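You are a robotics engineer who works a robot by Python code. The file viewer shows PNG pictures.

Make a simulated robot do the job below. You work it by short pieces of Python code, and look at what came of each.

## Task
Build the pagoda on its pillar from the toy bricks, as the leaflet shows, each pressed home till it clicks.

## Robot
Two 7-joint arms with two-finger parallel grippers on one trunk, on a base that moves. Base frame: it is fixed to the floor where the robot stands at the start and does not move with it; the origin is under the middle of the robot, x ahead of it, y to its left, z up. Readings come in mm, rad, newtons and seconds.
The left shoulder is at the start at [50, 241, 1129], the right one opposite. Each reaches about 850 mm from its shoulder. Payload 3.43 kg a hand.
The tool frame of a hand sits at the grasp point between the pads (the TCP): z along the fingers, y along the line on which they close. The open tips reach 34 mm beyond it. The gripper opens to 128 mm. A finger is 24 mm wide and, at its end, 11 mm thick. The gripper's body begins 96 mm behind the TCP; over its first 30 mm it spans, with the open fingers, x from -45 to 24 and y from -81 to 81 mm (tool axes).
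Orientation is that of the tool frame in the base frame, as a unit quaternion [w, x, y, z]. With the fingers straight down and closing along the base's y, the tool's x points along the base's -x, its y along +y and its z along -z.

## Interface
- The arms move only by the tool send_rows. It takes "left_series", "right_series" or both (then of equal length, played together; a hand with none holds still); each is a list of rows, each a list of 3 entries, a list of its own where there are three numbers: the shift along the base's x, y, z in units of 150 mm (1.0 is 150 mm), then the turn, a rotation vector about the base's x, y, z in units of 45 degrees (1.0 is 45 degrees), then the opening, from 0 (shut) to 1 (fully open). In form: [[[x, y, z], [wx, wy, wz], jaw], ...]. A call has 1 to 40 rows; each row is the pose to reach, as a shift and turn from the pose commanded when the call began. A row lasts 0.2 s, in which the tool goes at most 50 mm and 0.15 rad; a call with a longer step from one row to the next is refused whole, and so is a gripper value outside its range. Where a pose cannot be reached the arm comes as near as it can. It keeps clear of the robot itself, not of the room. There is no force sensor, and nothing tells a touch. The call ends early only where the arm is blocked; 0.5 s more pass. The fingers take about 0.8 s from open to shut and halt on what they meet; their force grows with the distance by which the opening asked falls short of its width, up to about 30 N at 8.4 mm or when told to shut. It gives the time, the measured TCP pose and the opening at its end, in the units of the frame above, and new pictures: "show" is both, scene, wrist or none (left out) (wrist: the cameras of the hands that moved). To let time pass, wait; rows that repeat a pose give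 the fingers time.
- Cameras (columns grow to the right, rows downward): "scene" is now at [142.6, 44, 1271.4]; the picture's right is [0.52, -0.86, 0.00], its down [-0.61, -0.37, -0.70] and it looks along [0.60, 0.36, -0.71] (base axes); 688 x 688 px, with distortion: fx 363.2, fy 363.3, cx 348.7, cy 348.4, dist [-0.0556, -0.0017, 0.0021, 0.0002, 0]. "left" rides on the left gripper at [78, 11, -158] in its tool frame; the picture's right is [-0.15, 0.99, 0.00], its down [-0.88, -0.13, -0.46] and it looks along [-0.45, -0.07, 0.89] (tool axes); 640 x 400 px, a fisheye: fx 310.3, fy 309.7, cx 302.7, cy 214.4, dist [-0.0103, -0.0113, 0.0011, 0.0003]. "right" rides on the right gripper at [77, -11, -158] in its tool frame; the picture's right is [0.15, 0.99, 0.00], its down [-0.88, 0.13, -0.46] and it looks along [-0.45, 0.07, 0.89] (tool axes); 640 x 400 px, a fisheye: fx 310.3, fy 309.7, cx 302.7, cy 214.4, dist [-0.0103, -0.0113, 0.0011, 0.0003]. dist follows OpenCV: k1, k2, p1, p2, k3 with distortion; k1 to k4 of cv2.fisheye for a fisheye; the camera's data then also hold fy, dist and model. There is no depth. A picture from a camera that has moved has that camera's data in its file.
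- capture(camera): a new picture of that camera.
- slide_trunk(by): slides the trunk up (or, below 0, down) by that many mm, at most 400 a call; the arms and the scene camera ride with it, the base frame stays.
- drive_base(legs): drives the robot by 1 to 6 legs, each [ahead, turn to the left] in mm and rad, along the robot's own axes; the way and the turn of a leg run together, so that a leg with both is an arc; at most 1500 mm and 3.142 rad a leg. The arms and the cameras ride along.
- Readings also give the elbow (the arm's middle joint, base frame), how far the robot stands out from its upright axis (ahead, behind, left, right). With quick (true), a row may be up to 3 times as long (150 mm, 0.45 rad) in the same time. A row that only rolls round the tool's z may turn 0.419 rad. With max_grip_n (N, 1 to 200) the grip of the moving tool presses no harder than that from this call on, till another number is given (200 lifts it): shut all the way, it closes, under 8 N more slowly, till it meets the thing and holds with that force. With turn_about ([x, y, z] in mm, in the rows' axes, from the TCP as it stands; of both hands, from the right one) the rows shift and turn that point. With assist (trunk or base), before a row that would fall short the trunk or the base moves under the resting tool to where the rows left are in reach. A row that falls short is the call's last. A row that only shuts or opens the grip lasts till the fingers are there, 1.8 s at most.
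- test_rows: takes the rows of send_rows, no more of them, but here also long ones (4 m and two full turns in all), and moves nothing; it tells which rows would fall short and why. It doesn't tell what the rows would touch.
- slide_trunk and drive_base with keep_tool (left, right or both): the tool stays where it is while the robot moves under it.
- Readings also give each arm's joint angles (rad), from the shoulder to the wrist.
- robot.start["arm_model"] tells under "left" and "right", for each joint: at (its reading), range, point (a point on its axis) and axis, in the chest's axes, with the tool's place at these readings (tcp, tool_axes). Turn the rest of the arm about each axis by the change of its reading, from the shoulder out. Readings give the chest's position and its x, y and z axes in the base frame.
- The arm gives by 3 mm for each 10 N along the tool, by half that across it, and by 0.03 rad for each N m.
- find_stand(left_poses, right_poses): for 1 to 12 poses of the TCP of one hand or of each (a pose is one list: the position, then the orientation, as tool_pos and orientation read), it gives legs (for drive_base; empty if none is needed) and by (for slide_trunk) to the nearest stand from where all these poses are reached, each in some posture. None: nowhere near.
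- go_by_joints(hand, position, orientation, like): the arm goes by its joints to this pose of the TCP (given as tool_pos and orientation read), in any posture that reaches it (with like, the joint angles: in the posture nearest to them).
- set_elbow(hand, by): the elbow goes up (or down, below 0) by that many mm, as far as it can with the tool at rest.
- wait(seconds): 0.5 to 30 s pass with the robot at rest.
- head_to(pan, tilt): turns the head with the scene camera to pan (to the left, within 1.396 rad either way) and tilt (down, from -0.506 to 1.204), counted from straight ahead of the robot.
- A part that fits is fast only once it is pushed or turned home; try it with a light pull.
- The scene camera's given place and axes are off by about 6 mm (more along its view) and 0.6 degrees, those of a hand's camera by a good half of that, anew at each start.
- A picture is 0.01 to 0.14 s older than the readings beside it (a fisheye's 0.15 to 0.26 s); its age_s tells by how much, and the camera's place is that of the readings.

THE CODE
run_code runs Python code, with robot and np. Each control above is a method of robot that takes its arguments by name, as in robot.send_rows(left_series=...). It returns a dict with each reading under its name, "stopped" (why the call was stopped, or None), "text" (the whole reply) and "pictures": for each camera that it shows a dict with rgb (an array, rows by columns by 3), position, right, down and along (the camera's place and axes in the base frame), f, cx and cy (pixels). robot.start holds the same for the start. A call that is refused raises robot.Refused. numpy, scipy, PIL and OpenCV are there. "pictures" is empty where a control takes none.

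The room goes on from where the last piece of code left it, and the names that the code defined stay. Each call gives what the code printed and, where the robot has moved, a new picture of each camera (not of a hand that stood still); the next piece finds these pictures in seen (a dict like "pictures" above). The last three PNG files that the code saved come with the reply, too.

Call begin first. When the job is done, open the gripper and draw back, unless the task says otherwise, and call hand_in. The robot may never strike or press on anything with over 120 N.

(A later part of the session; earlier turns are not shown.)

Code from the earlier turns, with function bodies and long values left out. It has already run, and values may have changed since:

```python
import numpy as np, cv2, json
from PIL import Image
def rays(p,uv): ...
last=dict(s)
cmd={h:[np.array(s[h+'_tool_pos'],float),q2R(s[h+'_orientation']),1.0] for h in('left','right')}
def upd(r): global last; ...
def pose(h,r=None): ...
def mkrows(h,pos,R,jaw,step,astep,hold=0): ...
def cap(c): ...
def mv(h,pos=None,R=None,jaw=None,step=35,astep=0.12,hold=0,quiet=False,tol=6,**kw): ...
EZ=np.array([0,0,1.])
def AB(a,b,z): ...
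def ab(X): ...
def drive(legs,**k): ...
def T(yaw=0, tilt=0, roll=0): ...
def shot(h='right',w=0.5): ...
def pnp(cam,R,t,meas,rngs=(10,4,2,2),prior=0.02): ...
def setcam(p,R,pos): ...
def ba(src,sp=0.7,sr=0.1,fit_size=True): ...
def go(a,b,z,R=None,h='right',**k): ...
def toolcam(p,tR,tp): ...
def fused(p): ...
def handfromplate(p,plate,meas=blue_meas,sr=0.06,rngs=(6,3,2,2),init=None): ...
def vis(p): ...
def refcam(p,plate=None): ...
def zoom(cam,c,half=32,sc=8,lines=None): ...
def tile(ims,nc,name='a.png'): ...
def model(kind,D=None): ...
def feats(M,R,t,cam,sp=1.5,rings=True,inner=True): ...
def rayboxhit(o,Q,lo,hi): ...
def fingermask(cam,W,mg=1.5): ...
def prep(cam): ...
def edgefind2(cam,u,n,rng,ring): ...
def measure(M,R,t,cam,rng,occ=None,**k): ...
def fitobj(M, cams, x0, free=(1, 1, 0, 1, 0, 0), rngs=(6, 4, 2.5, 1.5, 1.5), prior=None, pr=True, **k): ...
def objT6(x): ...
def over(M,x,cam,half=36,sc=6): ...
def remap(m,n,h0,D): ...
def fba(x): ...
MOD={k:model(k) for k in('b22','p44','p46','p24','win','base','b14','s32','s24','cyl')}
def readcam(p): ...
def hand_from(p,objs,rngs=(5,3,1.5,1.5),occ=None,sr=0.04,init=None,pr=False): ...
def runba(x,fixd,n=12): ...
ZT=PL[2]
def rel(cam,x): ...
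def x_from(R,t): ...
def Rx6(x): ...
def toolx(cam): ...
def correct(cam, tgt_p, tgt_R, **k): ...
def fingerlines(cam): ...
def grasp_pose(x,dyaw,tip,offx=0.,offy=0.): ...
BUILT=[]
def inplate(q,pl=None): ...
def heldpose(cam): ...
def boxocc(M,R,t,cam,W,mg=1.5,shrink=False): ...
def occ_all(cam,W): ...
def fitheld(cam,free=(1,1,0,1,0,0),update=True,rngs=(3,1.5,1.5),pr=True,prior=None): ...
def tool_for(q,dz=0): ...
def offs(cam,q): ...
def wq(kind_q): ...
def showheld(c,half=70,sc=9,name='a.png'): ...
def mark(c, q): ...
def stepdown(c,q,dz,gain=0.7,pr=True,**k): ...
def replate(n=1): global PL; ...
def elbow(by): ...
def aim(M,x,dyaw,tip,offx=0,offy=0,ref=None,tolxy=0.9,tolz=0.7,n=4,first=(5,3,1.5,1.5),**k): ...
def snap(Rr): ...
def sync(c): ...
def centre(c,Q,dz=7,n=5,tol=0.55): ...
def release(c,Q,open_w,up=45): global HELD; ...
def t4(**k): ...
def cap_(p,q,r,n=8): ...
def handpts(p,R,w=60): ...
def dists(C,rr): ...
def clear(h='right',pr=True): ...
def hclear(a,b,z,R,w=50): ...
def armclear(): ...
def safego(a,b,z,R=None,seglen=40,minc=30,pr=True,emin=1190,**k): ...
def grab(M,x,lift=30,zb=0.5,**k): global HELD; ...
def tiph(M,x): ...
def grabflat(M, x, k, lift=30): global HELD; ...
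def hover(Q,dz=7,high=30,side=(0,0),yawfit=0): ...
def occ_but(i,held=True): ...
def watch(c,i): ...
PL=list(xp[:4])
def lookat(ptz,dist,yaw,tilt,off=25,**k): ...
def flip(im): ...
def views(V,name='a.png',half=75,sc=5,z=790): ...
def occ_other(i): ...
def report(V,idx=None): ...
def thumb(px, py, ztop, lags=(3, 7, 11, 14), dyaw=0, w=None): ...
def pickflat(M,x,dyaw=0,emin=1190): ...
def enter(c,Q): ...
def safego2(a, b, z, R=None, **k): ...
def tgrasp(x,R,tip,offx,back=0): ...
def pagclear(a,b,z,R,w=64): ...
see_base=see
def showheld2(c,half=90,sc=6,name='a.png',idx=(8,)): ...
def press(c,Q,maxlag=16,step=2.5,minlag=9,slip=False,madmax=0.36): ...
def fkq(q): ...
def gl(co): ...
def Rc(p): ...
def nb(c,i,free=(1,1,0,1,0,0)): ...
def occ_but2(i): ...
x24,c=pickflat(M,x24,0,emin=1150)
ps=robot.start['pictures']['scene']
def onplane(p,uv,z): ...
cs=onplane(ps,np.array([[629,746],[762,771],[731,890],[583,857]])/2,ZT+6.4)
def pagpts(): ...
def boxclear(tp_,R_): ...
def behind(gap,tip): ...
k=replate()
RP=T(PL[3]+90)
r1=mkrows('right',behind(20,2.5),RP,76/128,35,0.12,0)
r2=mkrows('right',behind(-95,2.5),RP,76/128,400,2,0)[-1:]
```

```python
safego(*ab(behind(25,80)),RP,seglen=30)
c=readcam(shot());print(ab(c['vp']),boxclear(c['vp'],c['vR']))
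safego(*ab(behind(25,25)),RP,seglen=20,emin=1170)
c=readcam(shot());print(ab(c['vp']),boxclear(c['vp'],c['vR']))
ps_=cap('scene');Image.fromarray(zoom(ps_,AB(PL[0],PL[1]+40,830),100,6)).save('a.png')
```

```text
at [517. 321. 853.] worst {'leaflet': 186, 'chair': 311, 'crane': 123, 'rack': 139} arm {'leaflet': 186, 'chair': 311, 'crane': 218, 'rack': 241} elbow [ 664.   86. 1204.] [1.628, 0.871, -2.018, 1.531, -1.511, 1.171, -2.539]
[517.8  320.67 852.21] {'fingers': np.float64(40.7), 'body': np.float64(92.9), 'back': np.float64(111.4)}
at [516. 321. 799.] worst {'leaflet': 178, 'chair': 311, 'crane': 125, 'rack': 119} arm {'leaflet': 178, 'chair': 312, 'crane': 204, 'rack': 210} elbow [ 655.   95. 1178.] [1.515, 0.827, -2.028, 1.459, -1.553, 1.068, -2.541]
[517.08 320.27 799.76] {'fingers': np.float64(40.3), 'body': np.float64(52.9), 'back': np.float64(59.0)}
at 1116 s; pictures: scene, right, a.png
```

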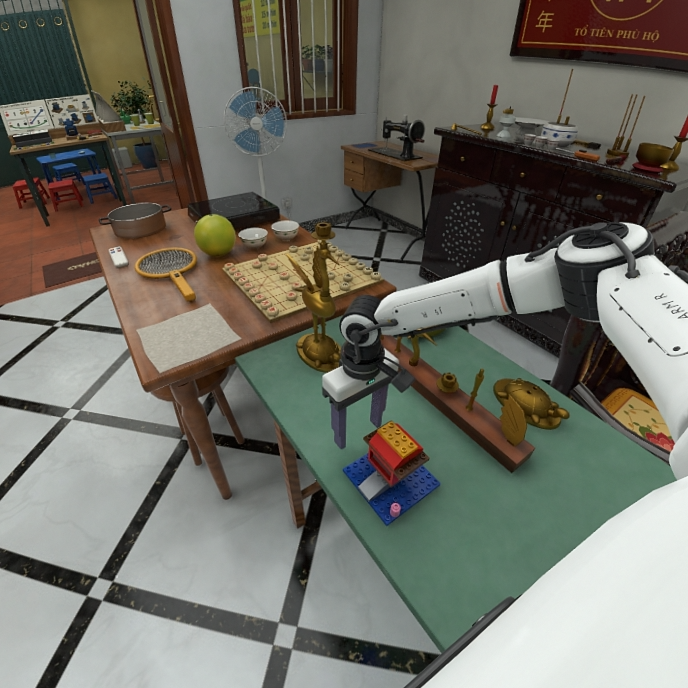

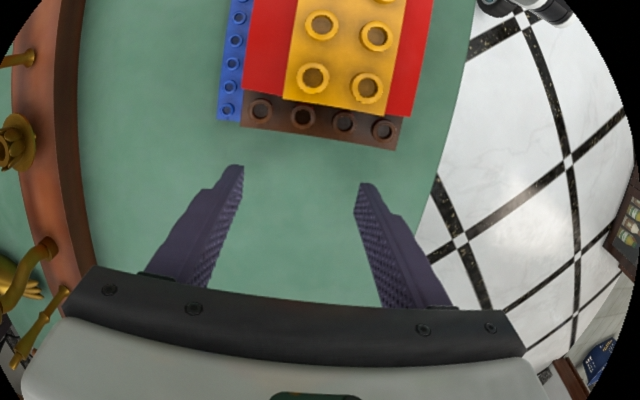

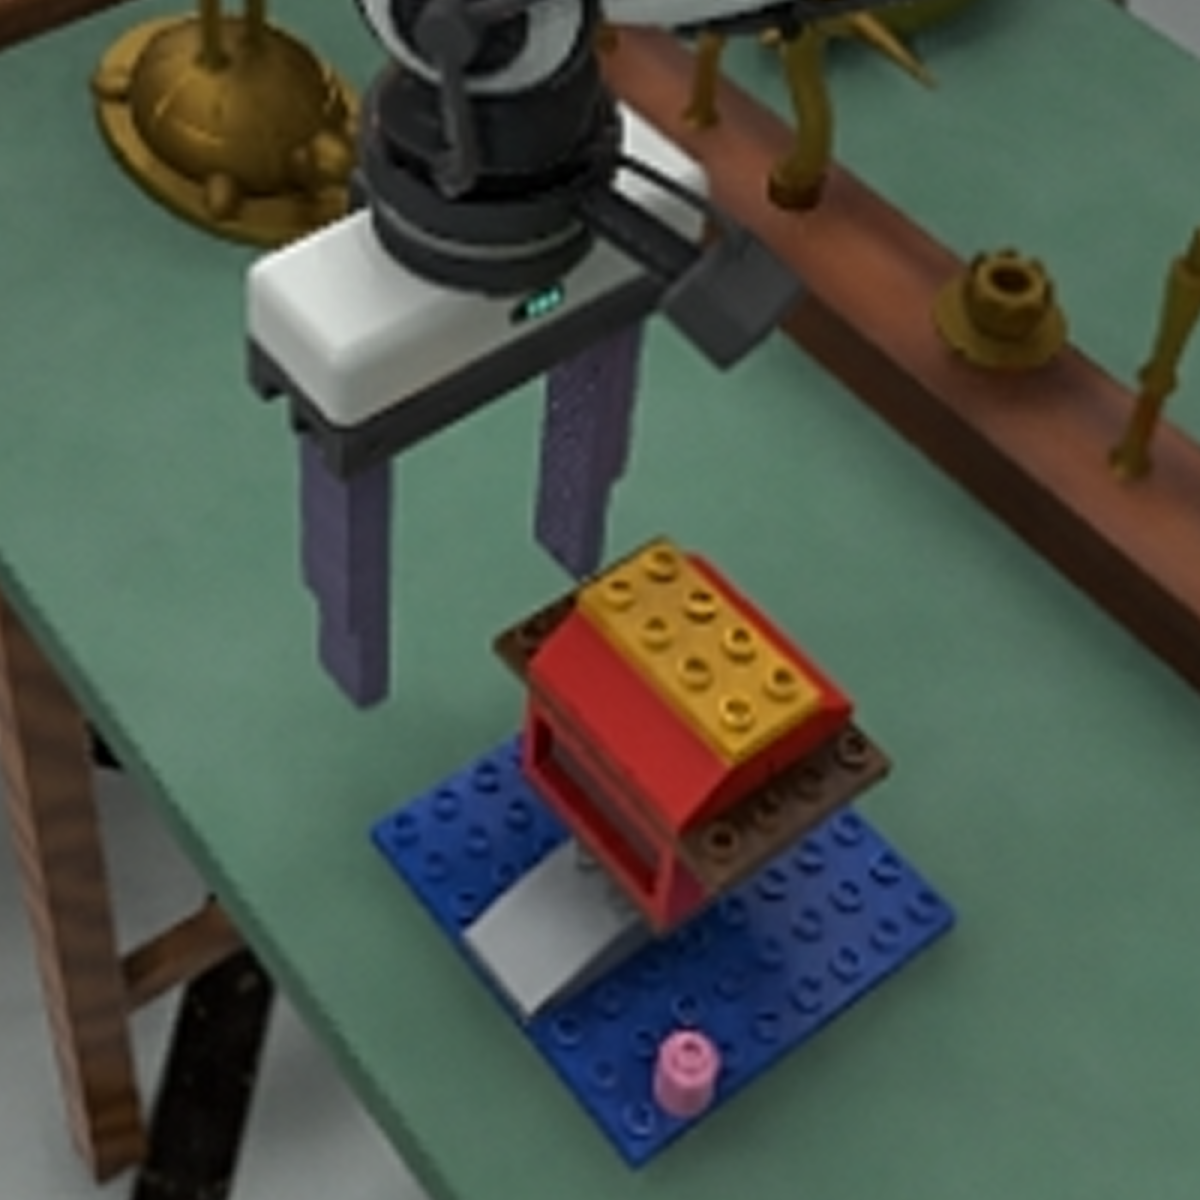

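```python
PL0=list(PL);RP=T(PL[3]+90)
safego(*ab(behind(22,8)),RP,seglen=20,emin=1150,step=6)
c=readcam(shot());sync(c)
mv('right',behind(12,3),RP,quiet=True,step=3,tol=9);c=readcam(shot());print(ab(c['vp']),'tip',c['vp'][2]-34-ZT,boxclear(c['vp'],c['vR']))
def toprel(c,x0):
    x=fitobj(MOD['p24'],[c],x0,free=(1,1,0,1,0,0),rngs=(12,8,4,2,1.5),pr=False);return x
x_t=toprel(c,inplate(BUILT[11][1]));print(x_t)
mv('right',behind(-10,3),RP,quiet=True,step=2,tol=9);c=readcam(shot());print(ab(c['vp']),'tip',c['vp'][2]-34-ZT)
x_t=toprel(c,x_t+[0,-10,0,0,0,0]);print(x_t)
ps_=cap('scene');Image.fromarray(zoom(ps_,AB(PL[0],PL[1]+20,815),100,6)).save('a.png')
```

```text
at [516. 317. 783.] worst {'leaflet': 175, 'chair': 313, 'crane': 129, 'rack': 115} arm {'leaflet': 175, 'chair': 313, 'crane': 203, 'rack': 200} elbow [ 653.   97. 1170.] [1.478, 0.815, -2.033, 1.44, -1.567, 1.037, -2.541]
[516.7  307.56 777.6 ] tip 3.2420145334245944 {'fingers': np.float64(27.5), 'body': np.float64(32.2), 'back': np.float64(36.8)}
[519.37 220.15 855.65   1.48   0.     0.  ]
[517.56 285.84 776.53] tip 2.174980071573259
[520.4  210.35 855.65   1.9    0.     0.  ]
at 1122 s; pictures: scene, right, a.png
```

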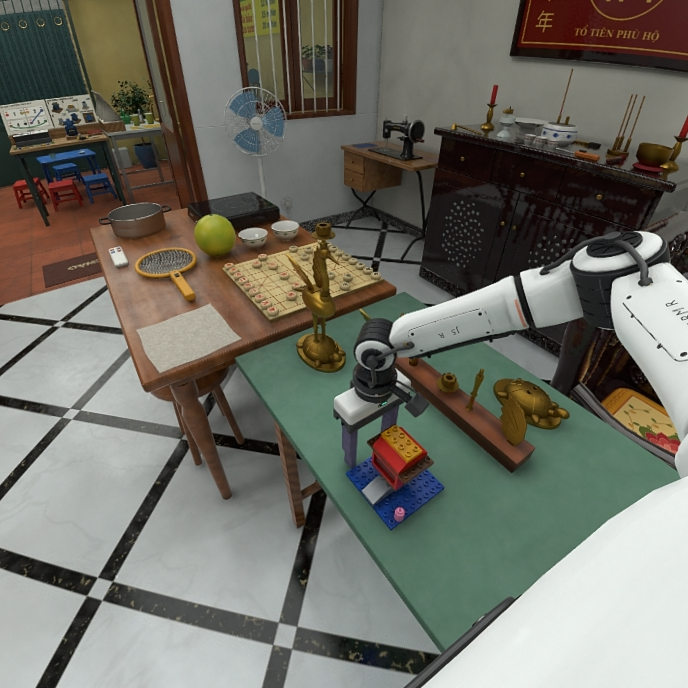

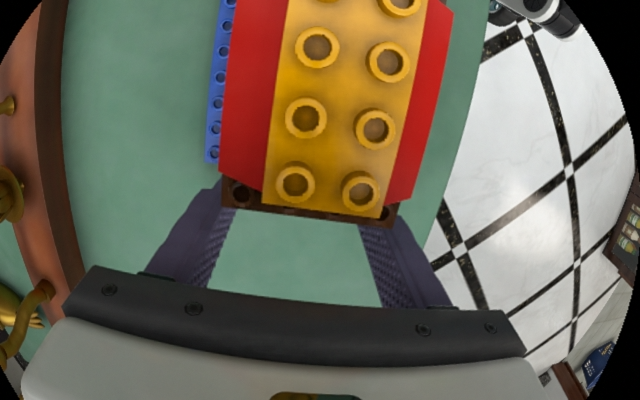

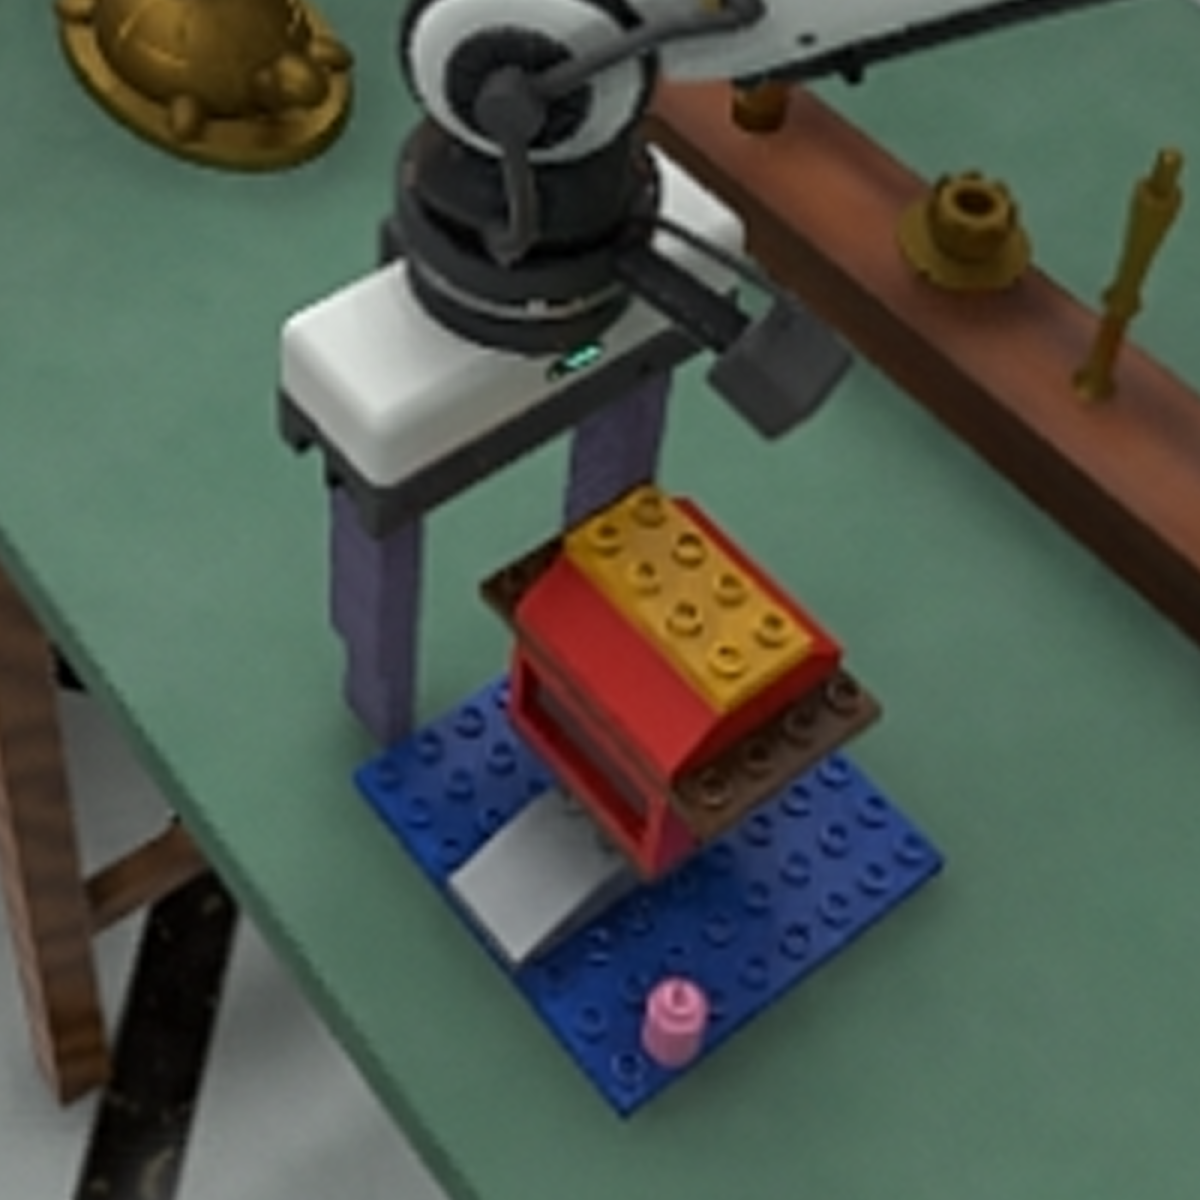

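```python
pstart=cmd['right'][0].copy();d_=AB(-3.5,-21,0)
for i in range(1,5):
    mv('right',pstart+d_*i+EZ*0.3,RP,quiet=True,step=3,tol=9);c=readcam(shot())
    x_t=toprel(c,x_t+[-3.5,-21,0,0,0,0]);e=ab(c['vp'])-x_t[:3]
    cl=clear(pr=False);print('top',x_t[:4],'hand-top',e,'tip %.1f'%(c['vp'][2]-34-ZT),cl,last['right_joint angles'][6])
    if abs(e[1]-75.7)>3 or abs(e[0])>15: print('not following');break
    if cl['leaflet']<115: upd(robot.set_elbow(hand='right',by=30.))
ps_=cap('scene');Image.fromarray(zoom(ps_,AB(x_t[0],x_t[1]+20,815),100,6)).save('a.png')
```

```text
top [516.16 190.26 855.65   1.79] hand-top [ -3.35  75.39 -77.9 ] tip 3.4 {'leaflet': 166, 'chair': 298, 'crane': 179, 'rack': 118} -2.389
top [513.56 168.87 855.65   1.73] hand-top [ -3.4   75.27 -77.75] tip 3.6 {'leaflet': 161, 'chair': 293, 'crane': 200, 'rack': 119} -2.327
top [510.01 147.97 855.65   1.75] hand-top [ -4.42  75.34 -77.62] tip 3.7 {'leaflet': 156, 'chair': 290, 'crane': 221, 'rack': 125} -2.264
top [508.47 127.3  855.65   1.87] hand-top [ -5.22  75.52 -77.8 ] tip 3.5 {'leaflet': 151, 'chair': 287, 'crane': 241, 'rack': 127} -2.208
at 1131 s; pictures: scene, right, a.png
```

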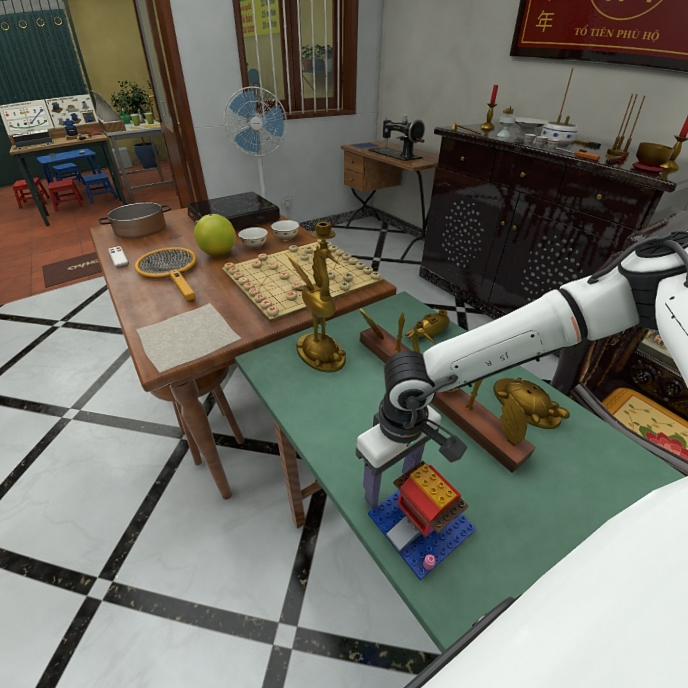

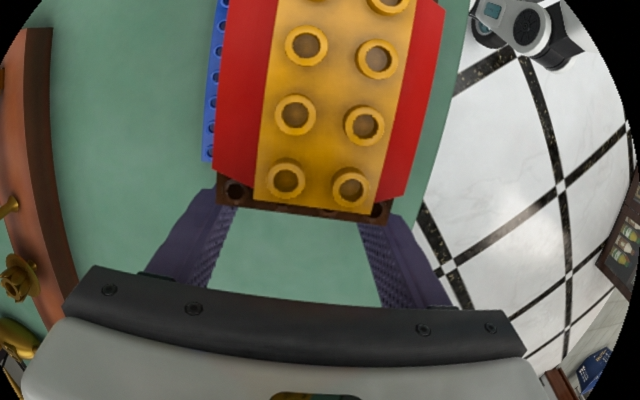

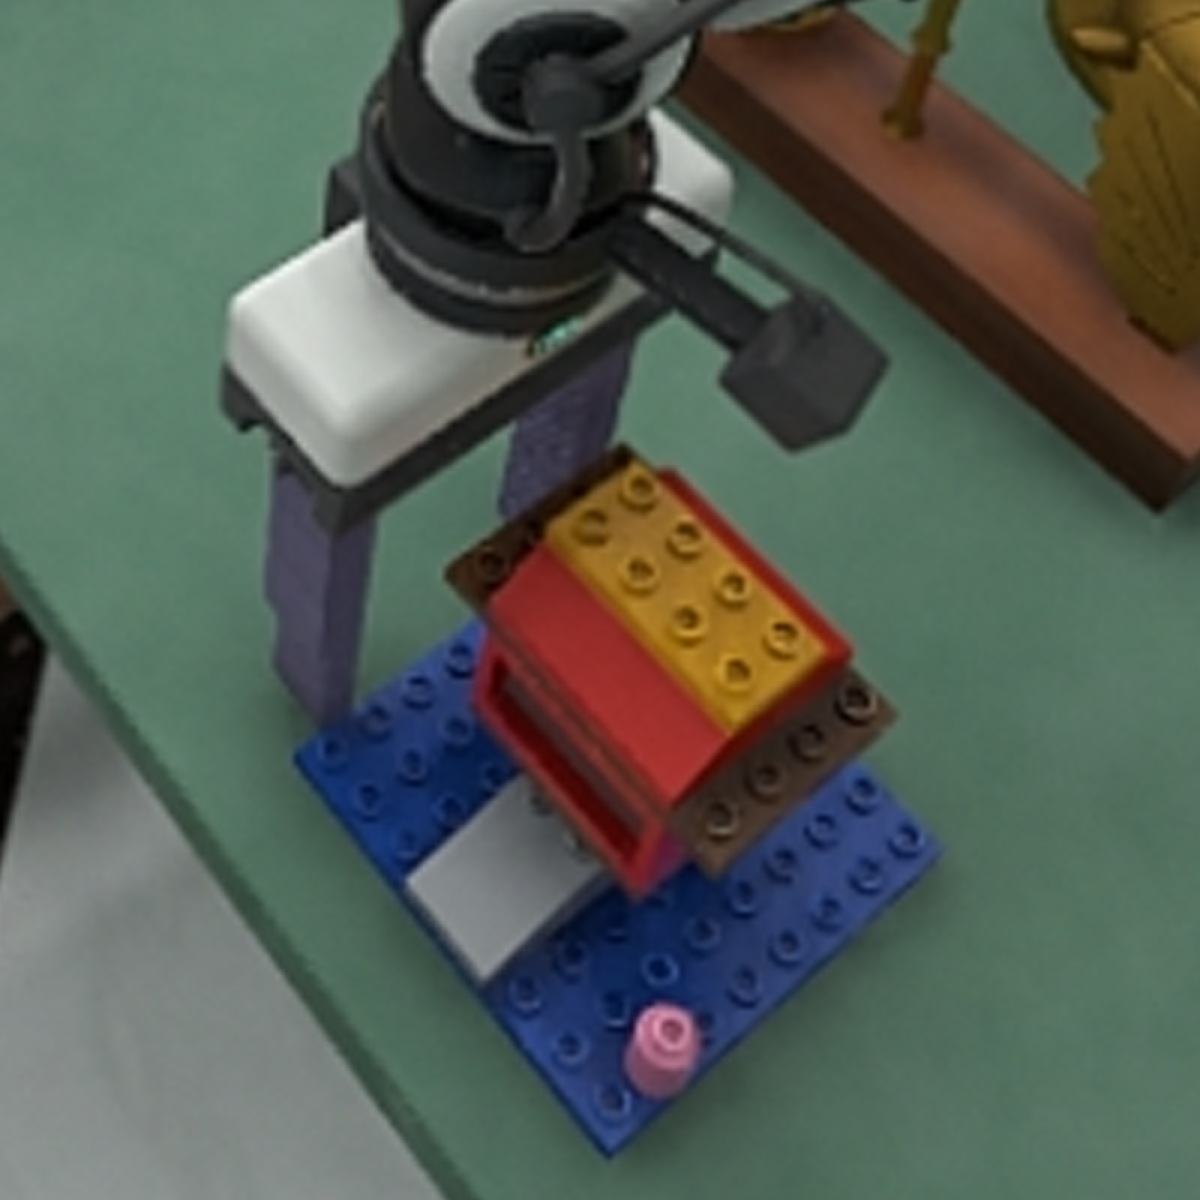

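```python
mv('right',cmd['right'][0]+AB(0,30,6),quiet=True,step=6,tol=9)
PL=[x_t[0]+0.45,x_t[1]-0.25,ZT,x_t[3]-0.1]
p_=ab(cmd['right'][0]);safego(p_[0],p_[1],990,RP,seglen=40)
safego(490,190,1010,T(30))
safego(475,170,1000,T(-10,20))
lookat(842,130,-12,38)
k=replate();print(k['mad'],k['n'],k['dx']);V=[k]
lookat(842,130,-38,45,pr=False);V.append(see_base());print(V[-1]['mad'],V[-1]['n'],clear(pr=False))
report(V,[2,3,4,7,8,9,10,11])
views(V,half=88,sc=4,z=800)
```

```text
at [502. 232. 989.] worst {'leaflet': 161, 'chair': 290, 'crane': 212, 'rack': 134} arm {'leaflet': 181, 'chair': 306, 'crane': 339, 'rack': 335} elbow [ 710.   15. 1244.] [1.937, 1.127, -1.918, 1.998, -1.435, 1.494, -2.339]
at [ 488.  189. 1010.] worst {'leaflet': 182, 'chair': 306, 'crane': 246, 'rack': 199} arm {'leaflet': 183, 'chair': 309, 'crane': 376, 'rack': 358} elbow [ 718.   -3. 1252.] [2.012, 1.185, -1.918, 2.164, -1.401, 1.534, -1.152]
at [ 474.  170. 1000.] worst {'leaflet': 194, 'chair': 319, 'crane': 248, 'rack': 250} arm {'leaflet': 219, 'chair': 347, 'crane': 371, 'rack': 369} elbow [ 663.   67. 1288.] [2.054, 0.864, -2.023, 2.194, -1.414, 1.681, -0.162]
at [449. 140. 960.] worst {'leaflet': 236, 'chair': 380, 'crane': 275, 'rack': 255} arm {'leaflet': 244, 'chair': 415, 'crane': 362, 'rack': 367} elbow [ 573.  141. 1282.] [1.904, 0.501, -2.117, 2.143, -1.407, 1.751, 0.162]
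base [508.31 127.35 740.35   1.77   0.     0.  ] mad 0.15 n 531
0.15191774501259095 524 [ 0.01  0.01  0.   -0.01 -0.04  0.06]
0.20051378399676503 545 {'leaflet': 244, 'chair': 422, 'crane': 234, 'rack': 239}
2 s32 dx,dy 0.24 -0.22 z 6.10
3 cyl dx,dy -0.33 0.19 z 6.57
4 p44 dx,dy 2.27 -1.68 z 41.63
7 win dx,dy -0.07 -0.04 z 51.08
8 p46 dx,dy 0.44 -0.21 z 89.27
9 s24 dx,dy 0.26 -0.30 z 96.21
10 s24 dx,dy 0.07 -0.28 z 96.11
11 p24 dx,dy -0.19 -0.31 z 115.15
at 1150 s; pictures: scene, right, a.png
```

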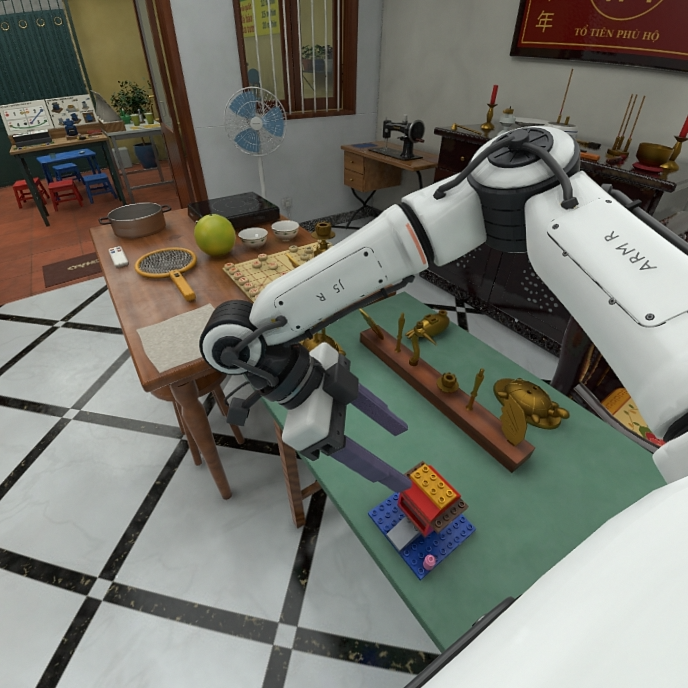

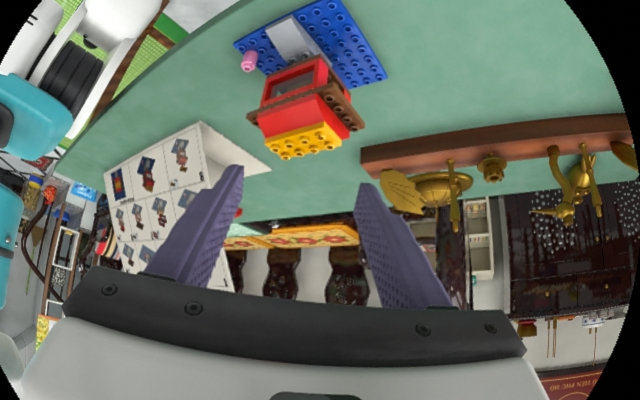

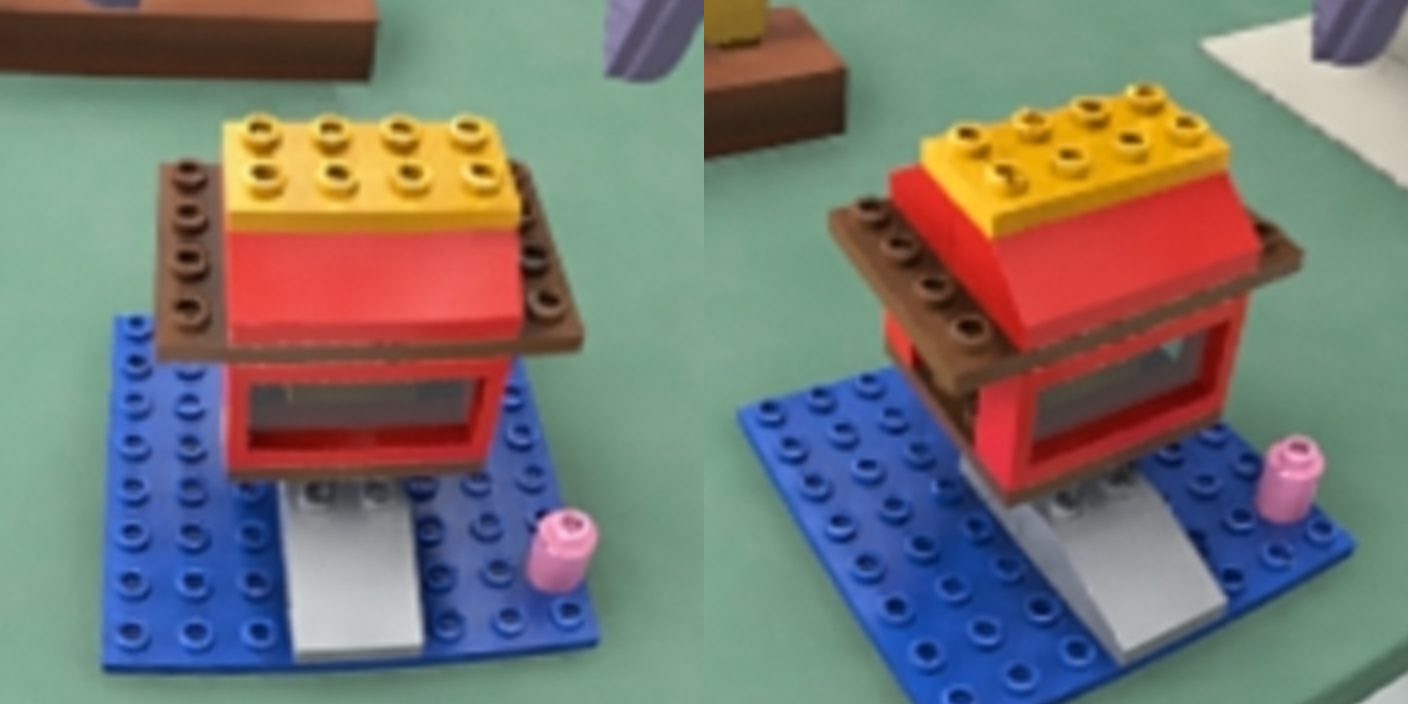

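```python
sync(readcam(shot()))
safego(450,200,1050,T(-15,20),jaw=1.0)
safego(450,260,1120,T(0,0),emin=1240)
r=upd(robot.wait(seconds=2));print(last['right_width'],last['left_width'],ab(pose('right')[0]))
ps_=cap('scene');Image.fromarray(zoom(ps_,AB(PL[0],PL[1],795),100,6)).save('a.png')
```

```text
at [ 449.  201. 1049.] worst {'leaflet': 235, 'chair': 376, 'crane': 239, 'rack': 238} arm {'leaflet': 235, 'chair': 376, 'crane': 369, 'rack': 388} elbow [ 636.   85. 1309.] [2.08, 0.75, -1.93, 2.009, -1.288, 1.772, -0.152]
at [ 449.  261. 1121.] worst {'leaflet': 225, 'chair': 355, 'crane': 211, 'rack': 305} arm {'leaflet': 225, 'chair': 355, 'crane': 371, 'rack': 388} elbow [ 665.   56. 1305.] [2.117, 0.88, -1.778, 1.772, -1.187, 1.716, -0.698]
128.0 127.9 [ 448.63  260.98 1120.6 ]
at 1158 s; pictures: scene, right, a.png
```

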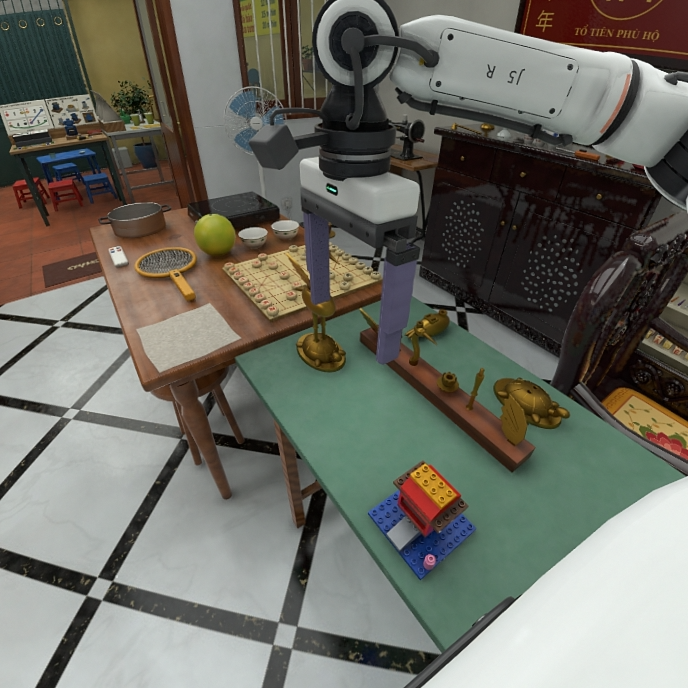

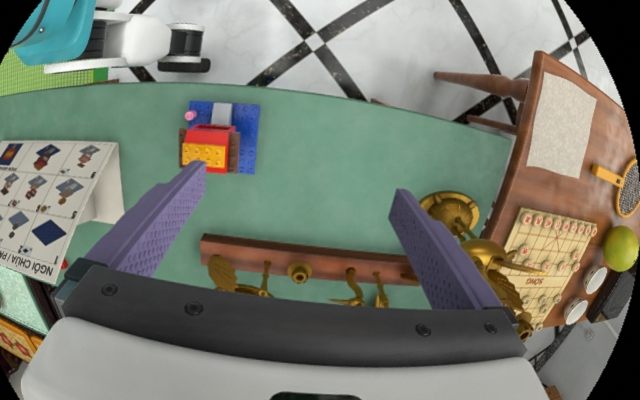

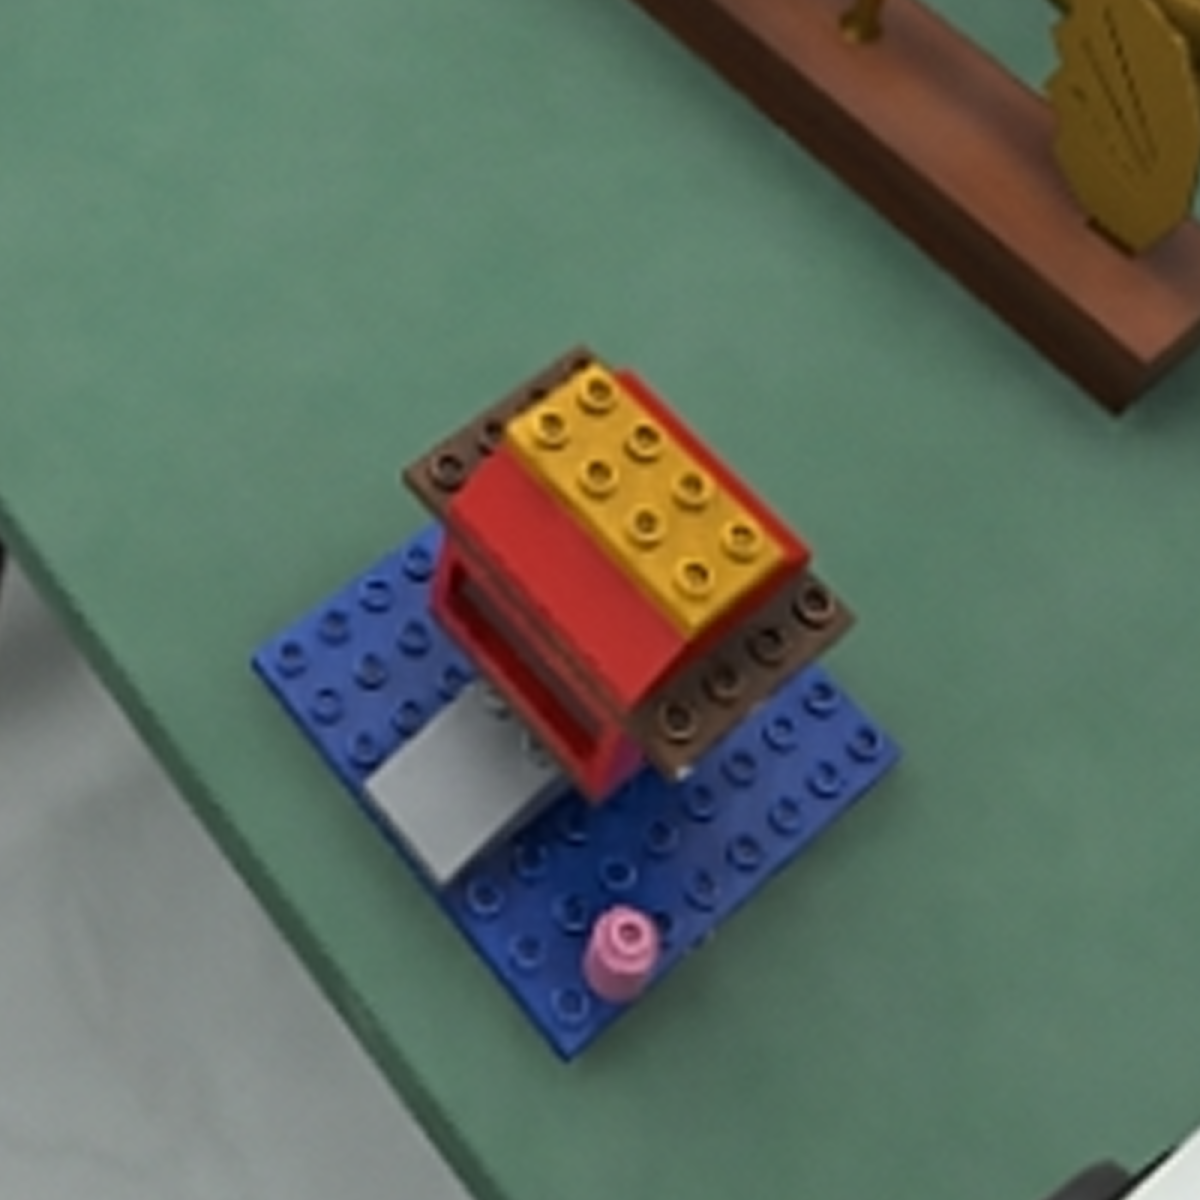

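Request:
hand_in()

```text
Handed in.
```

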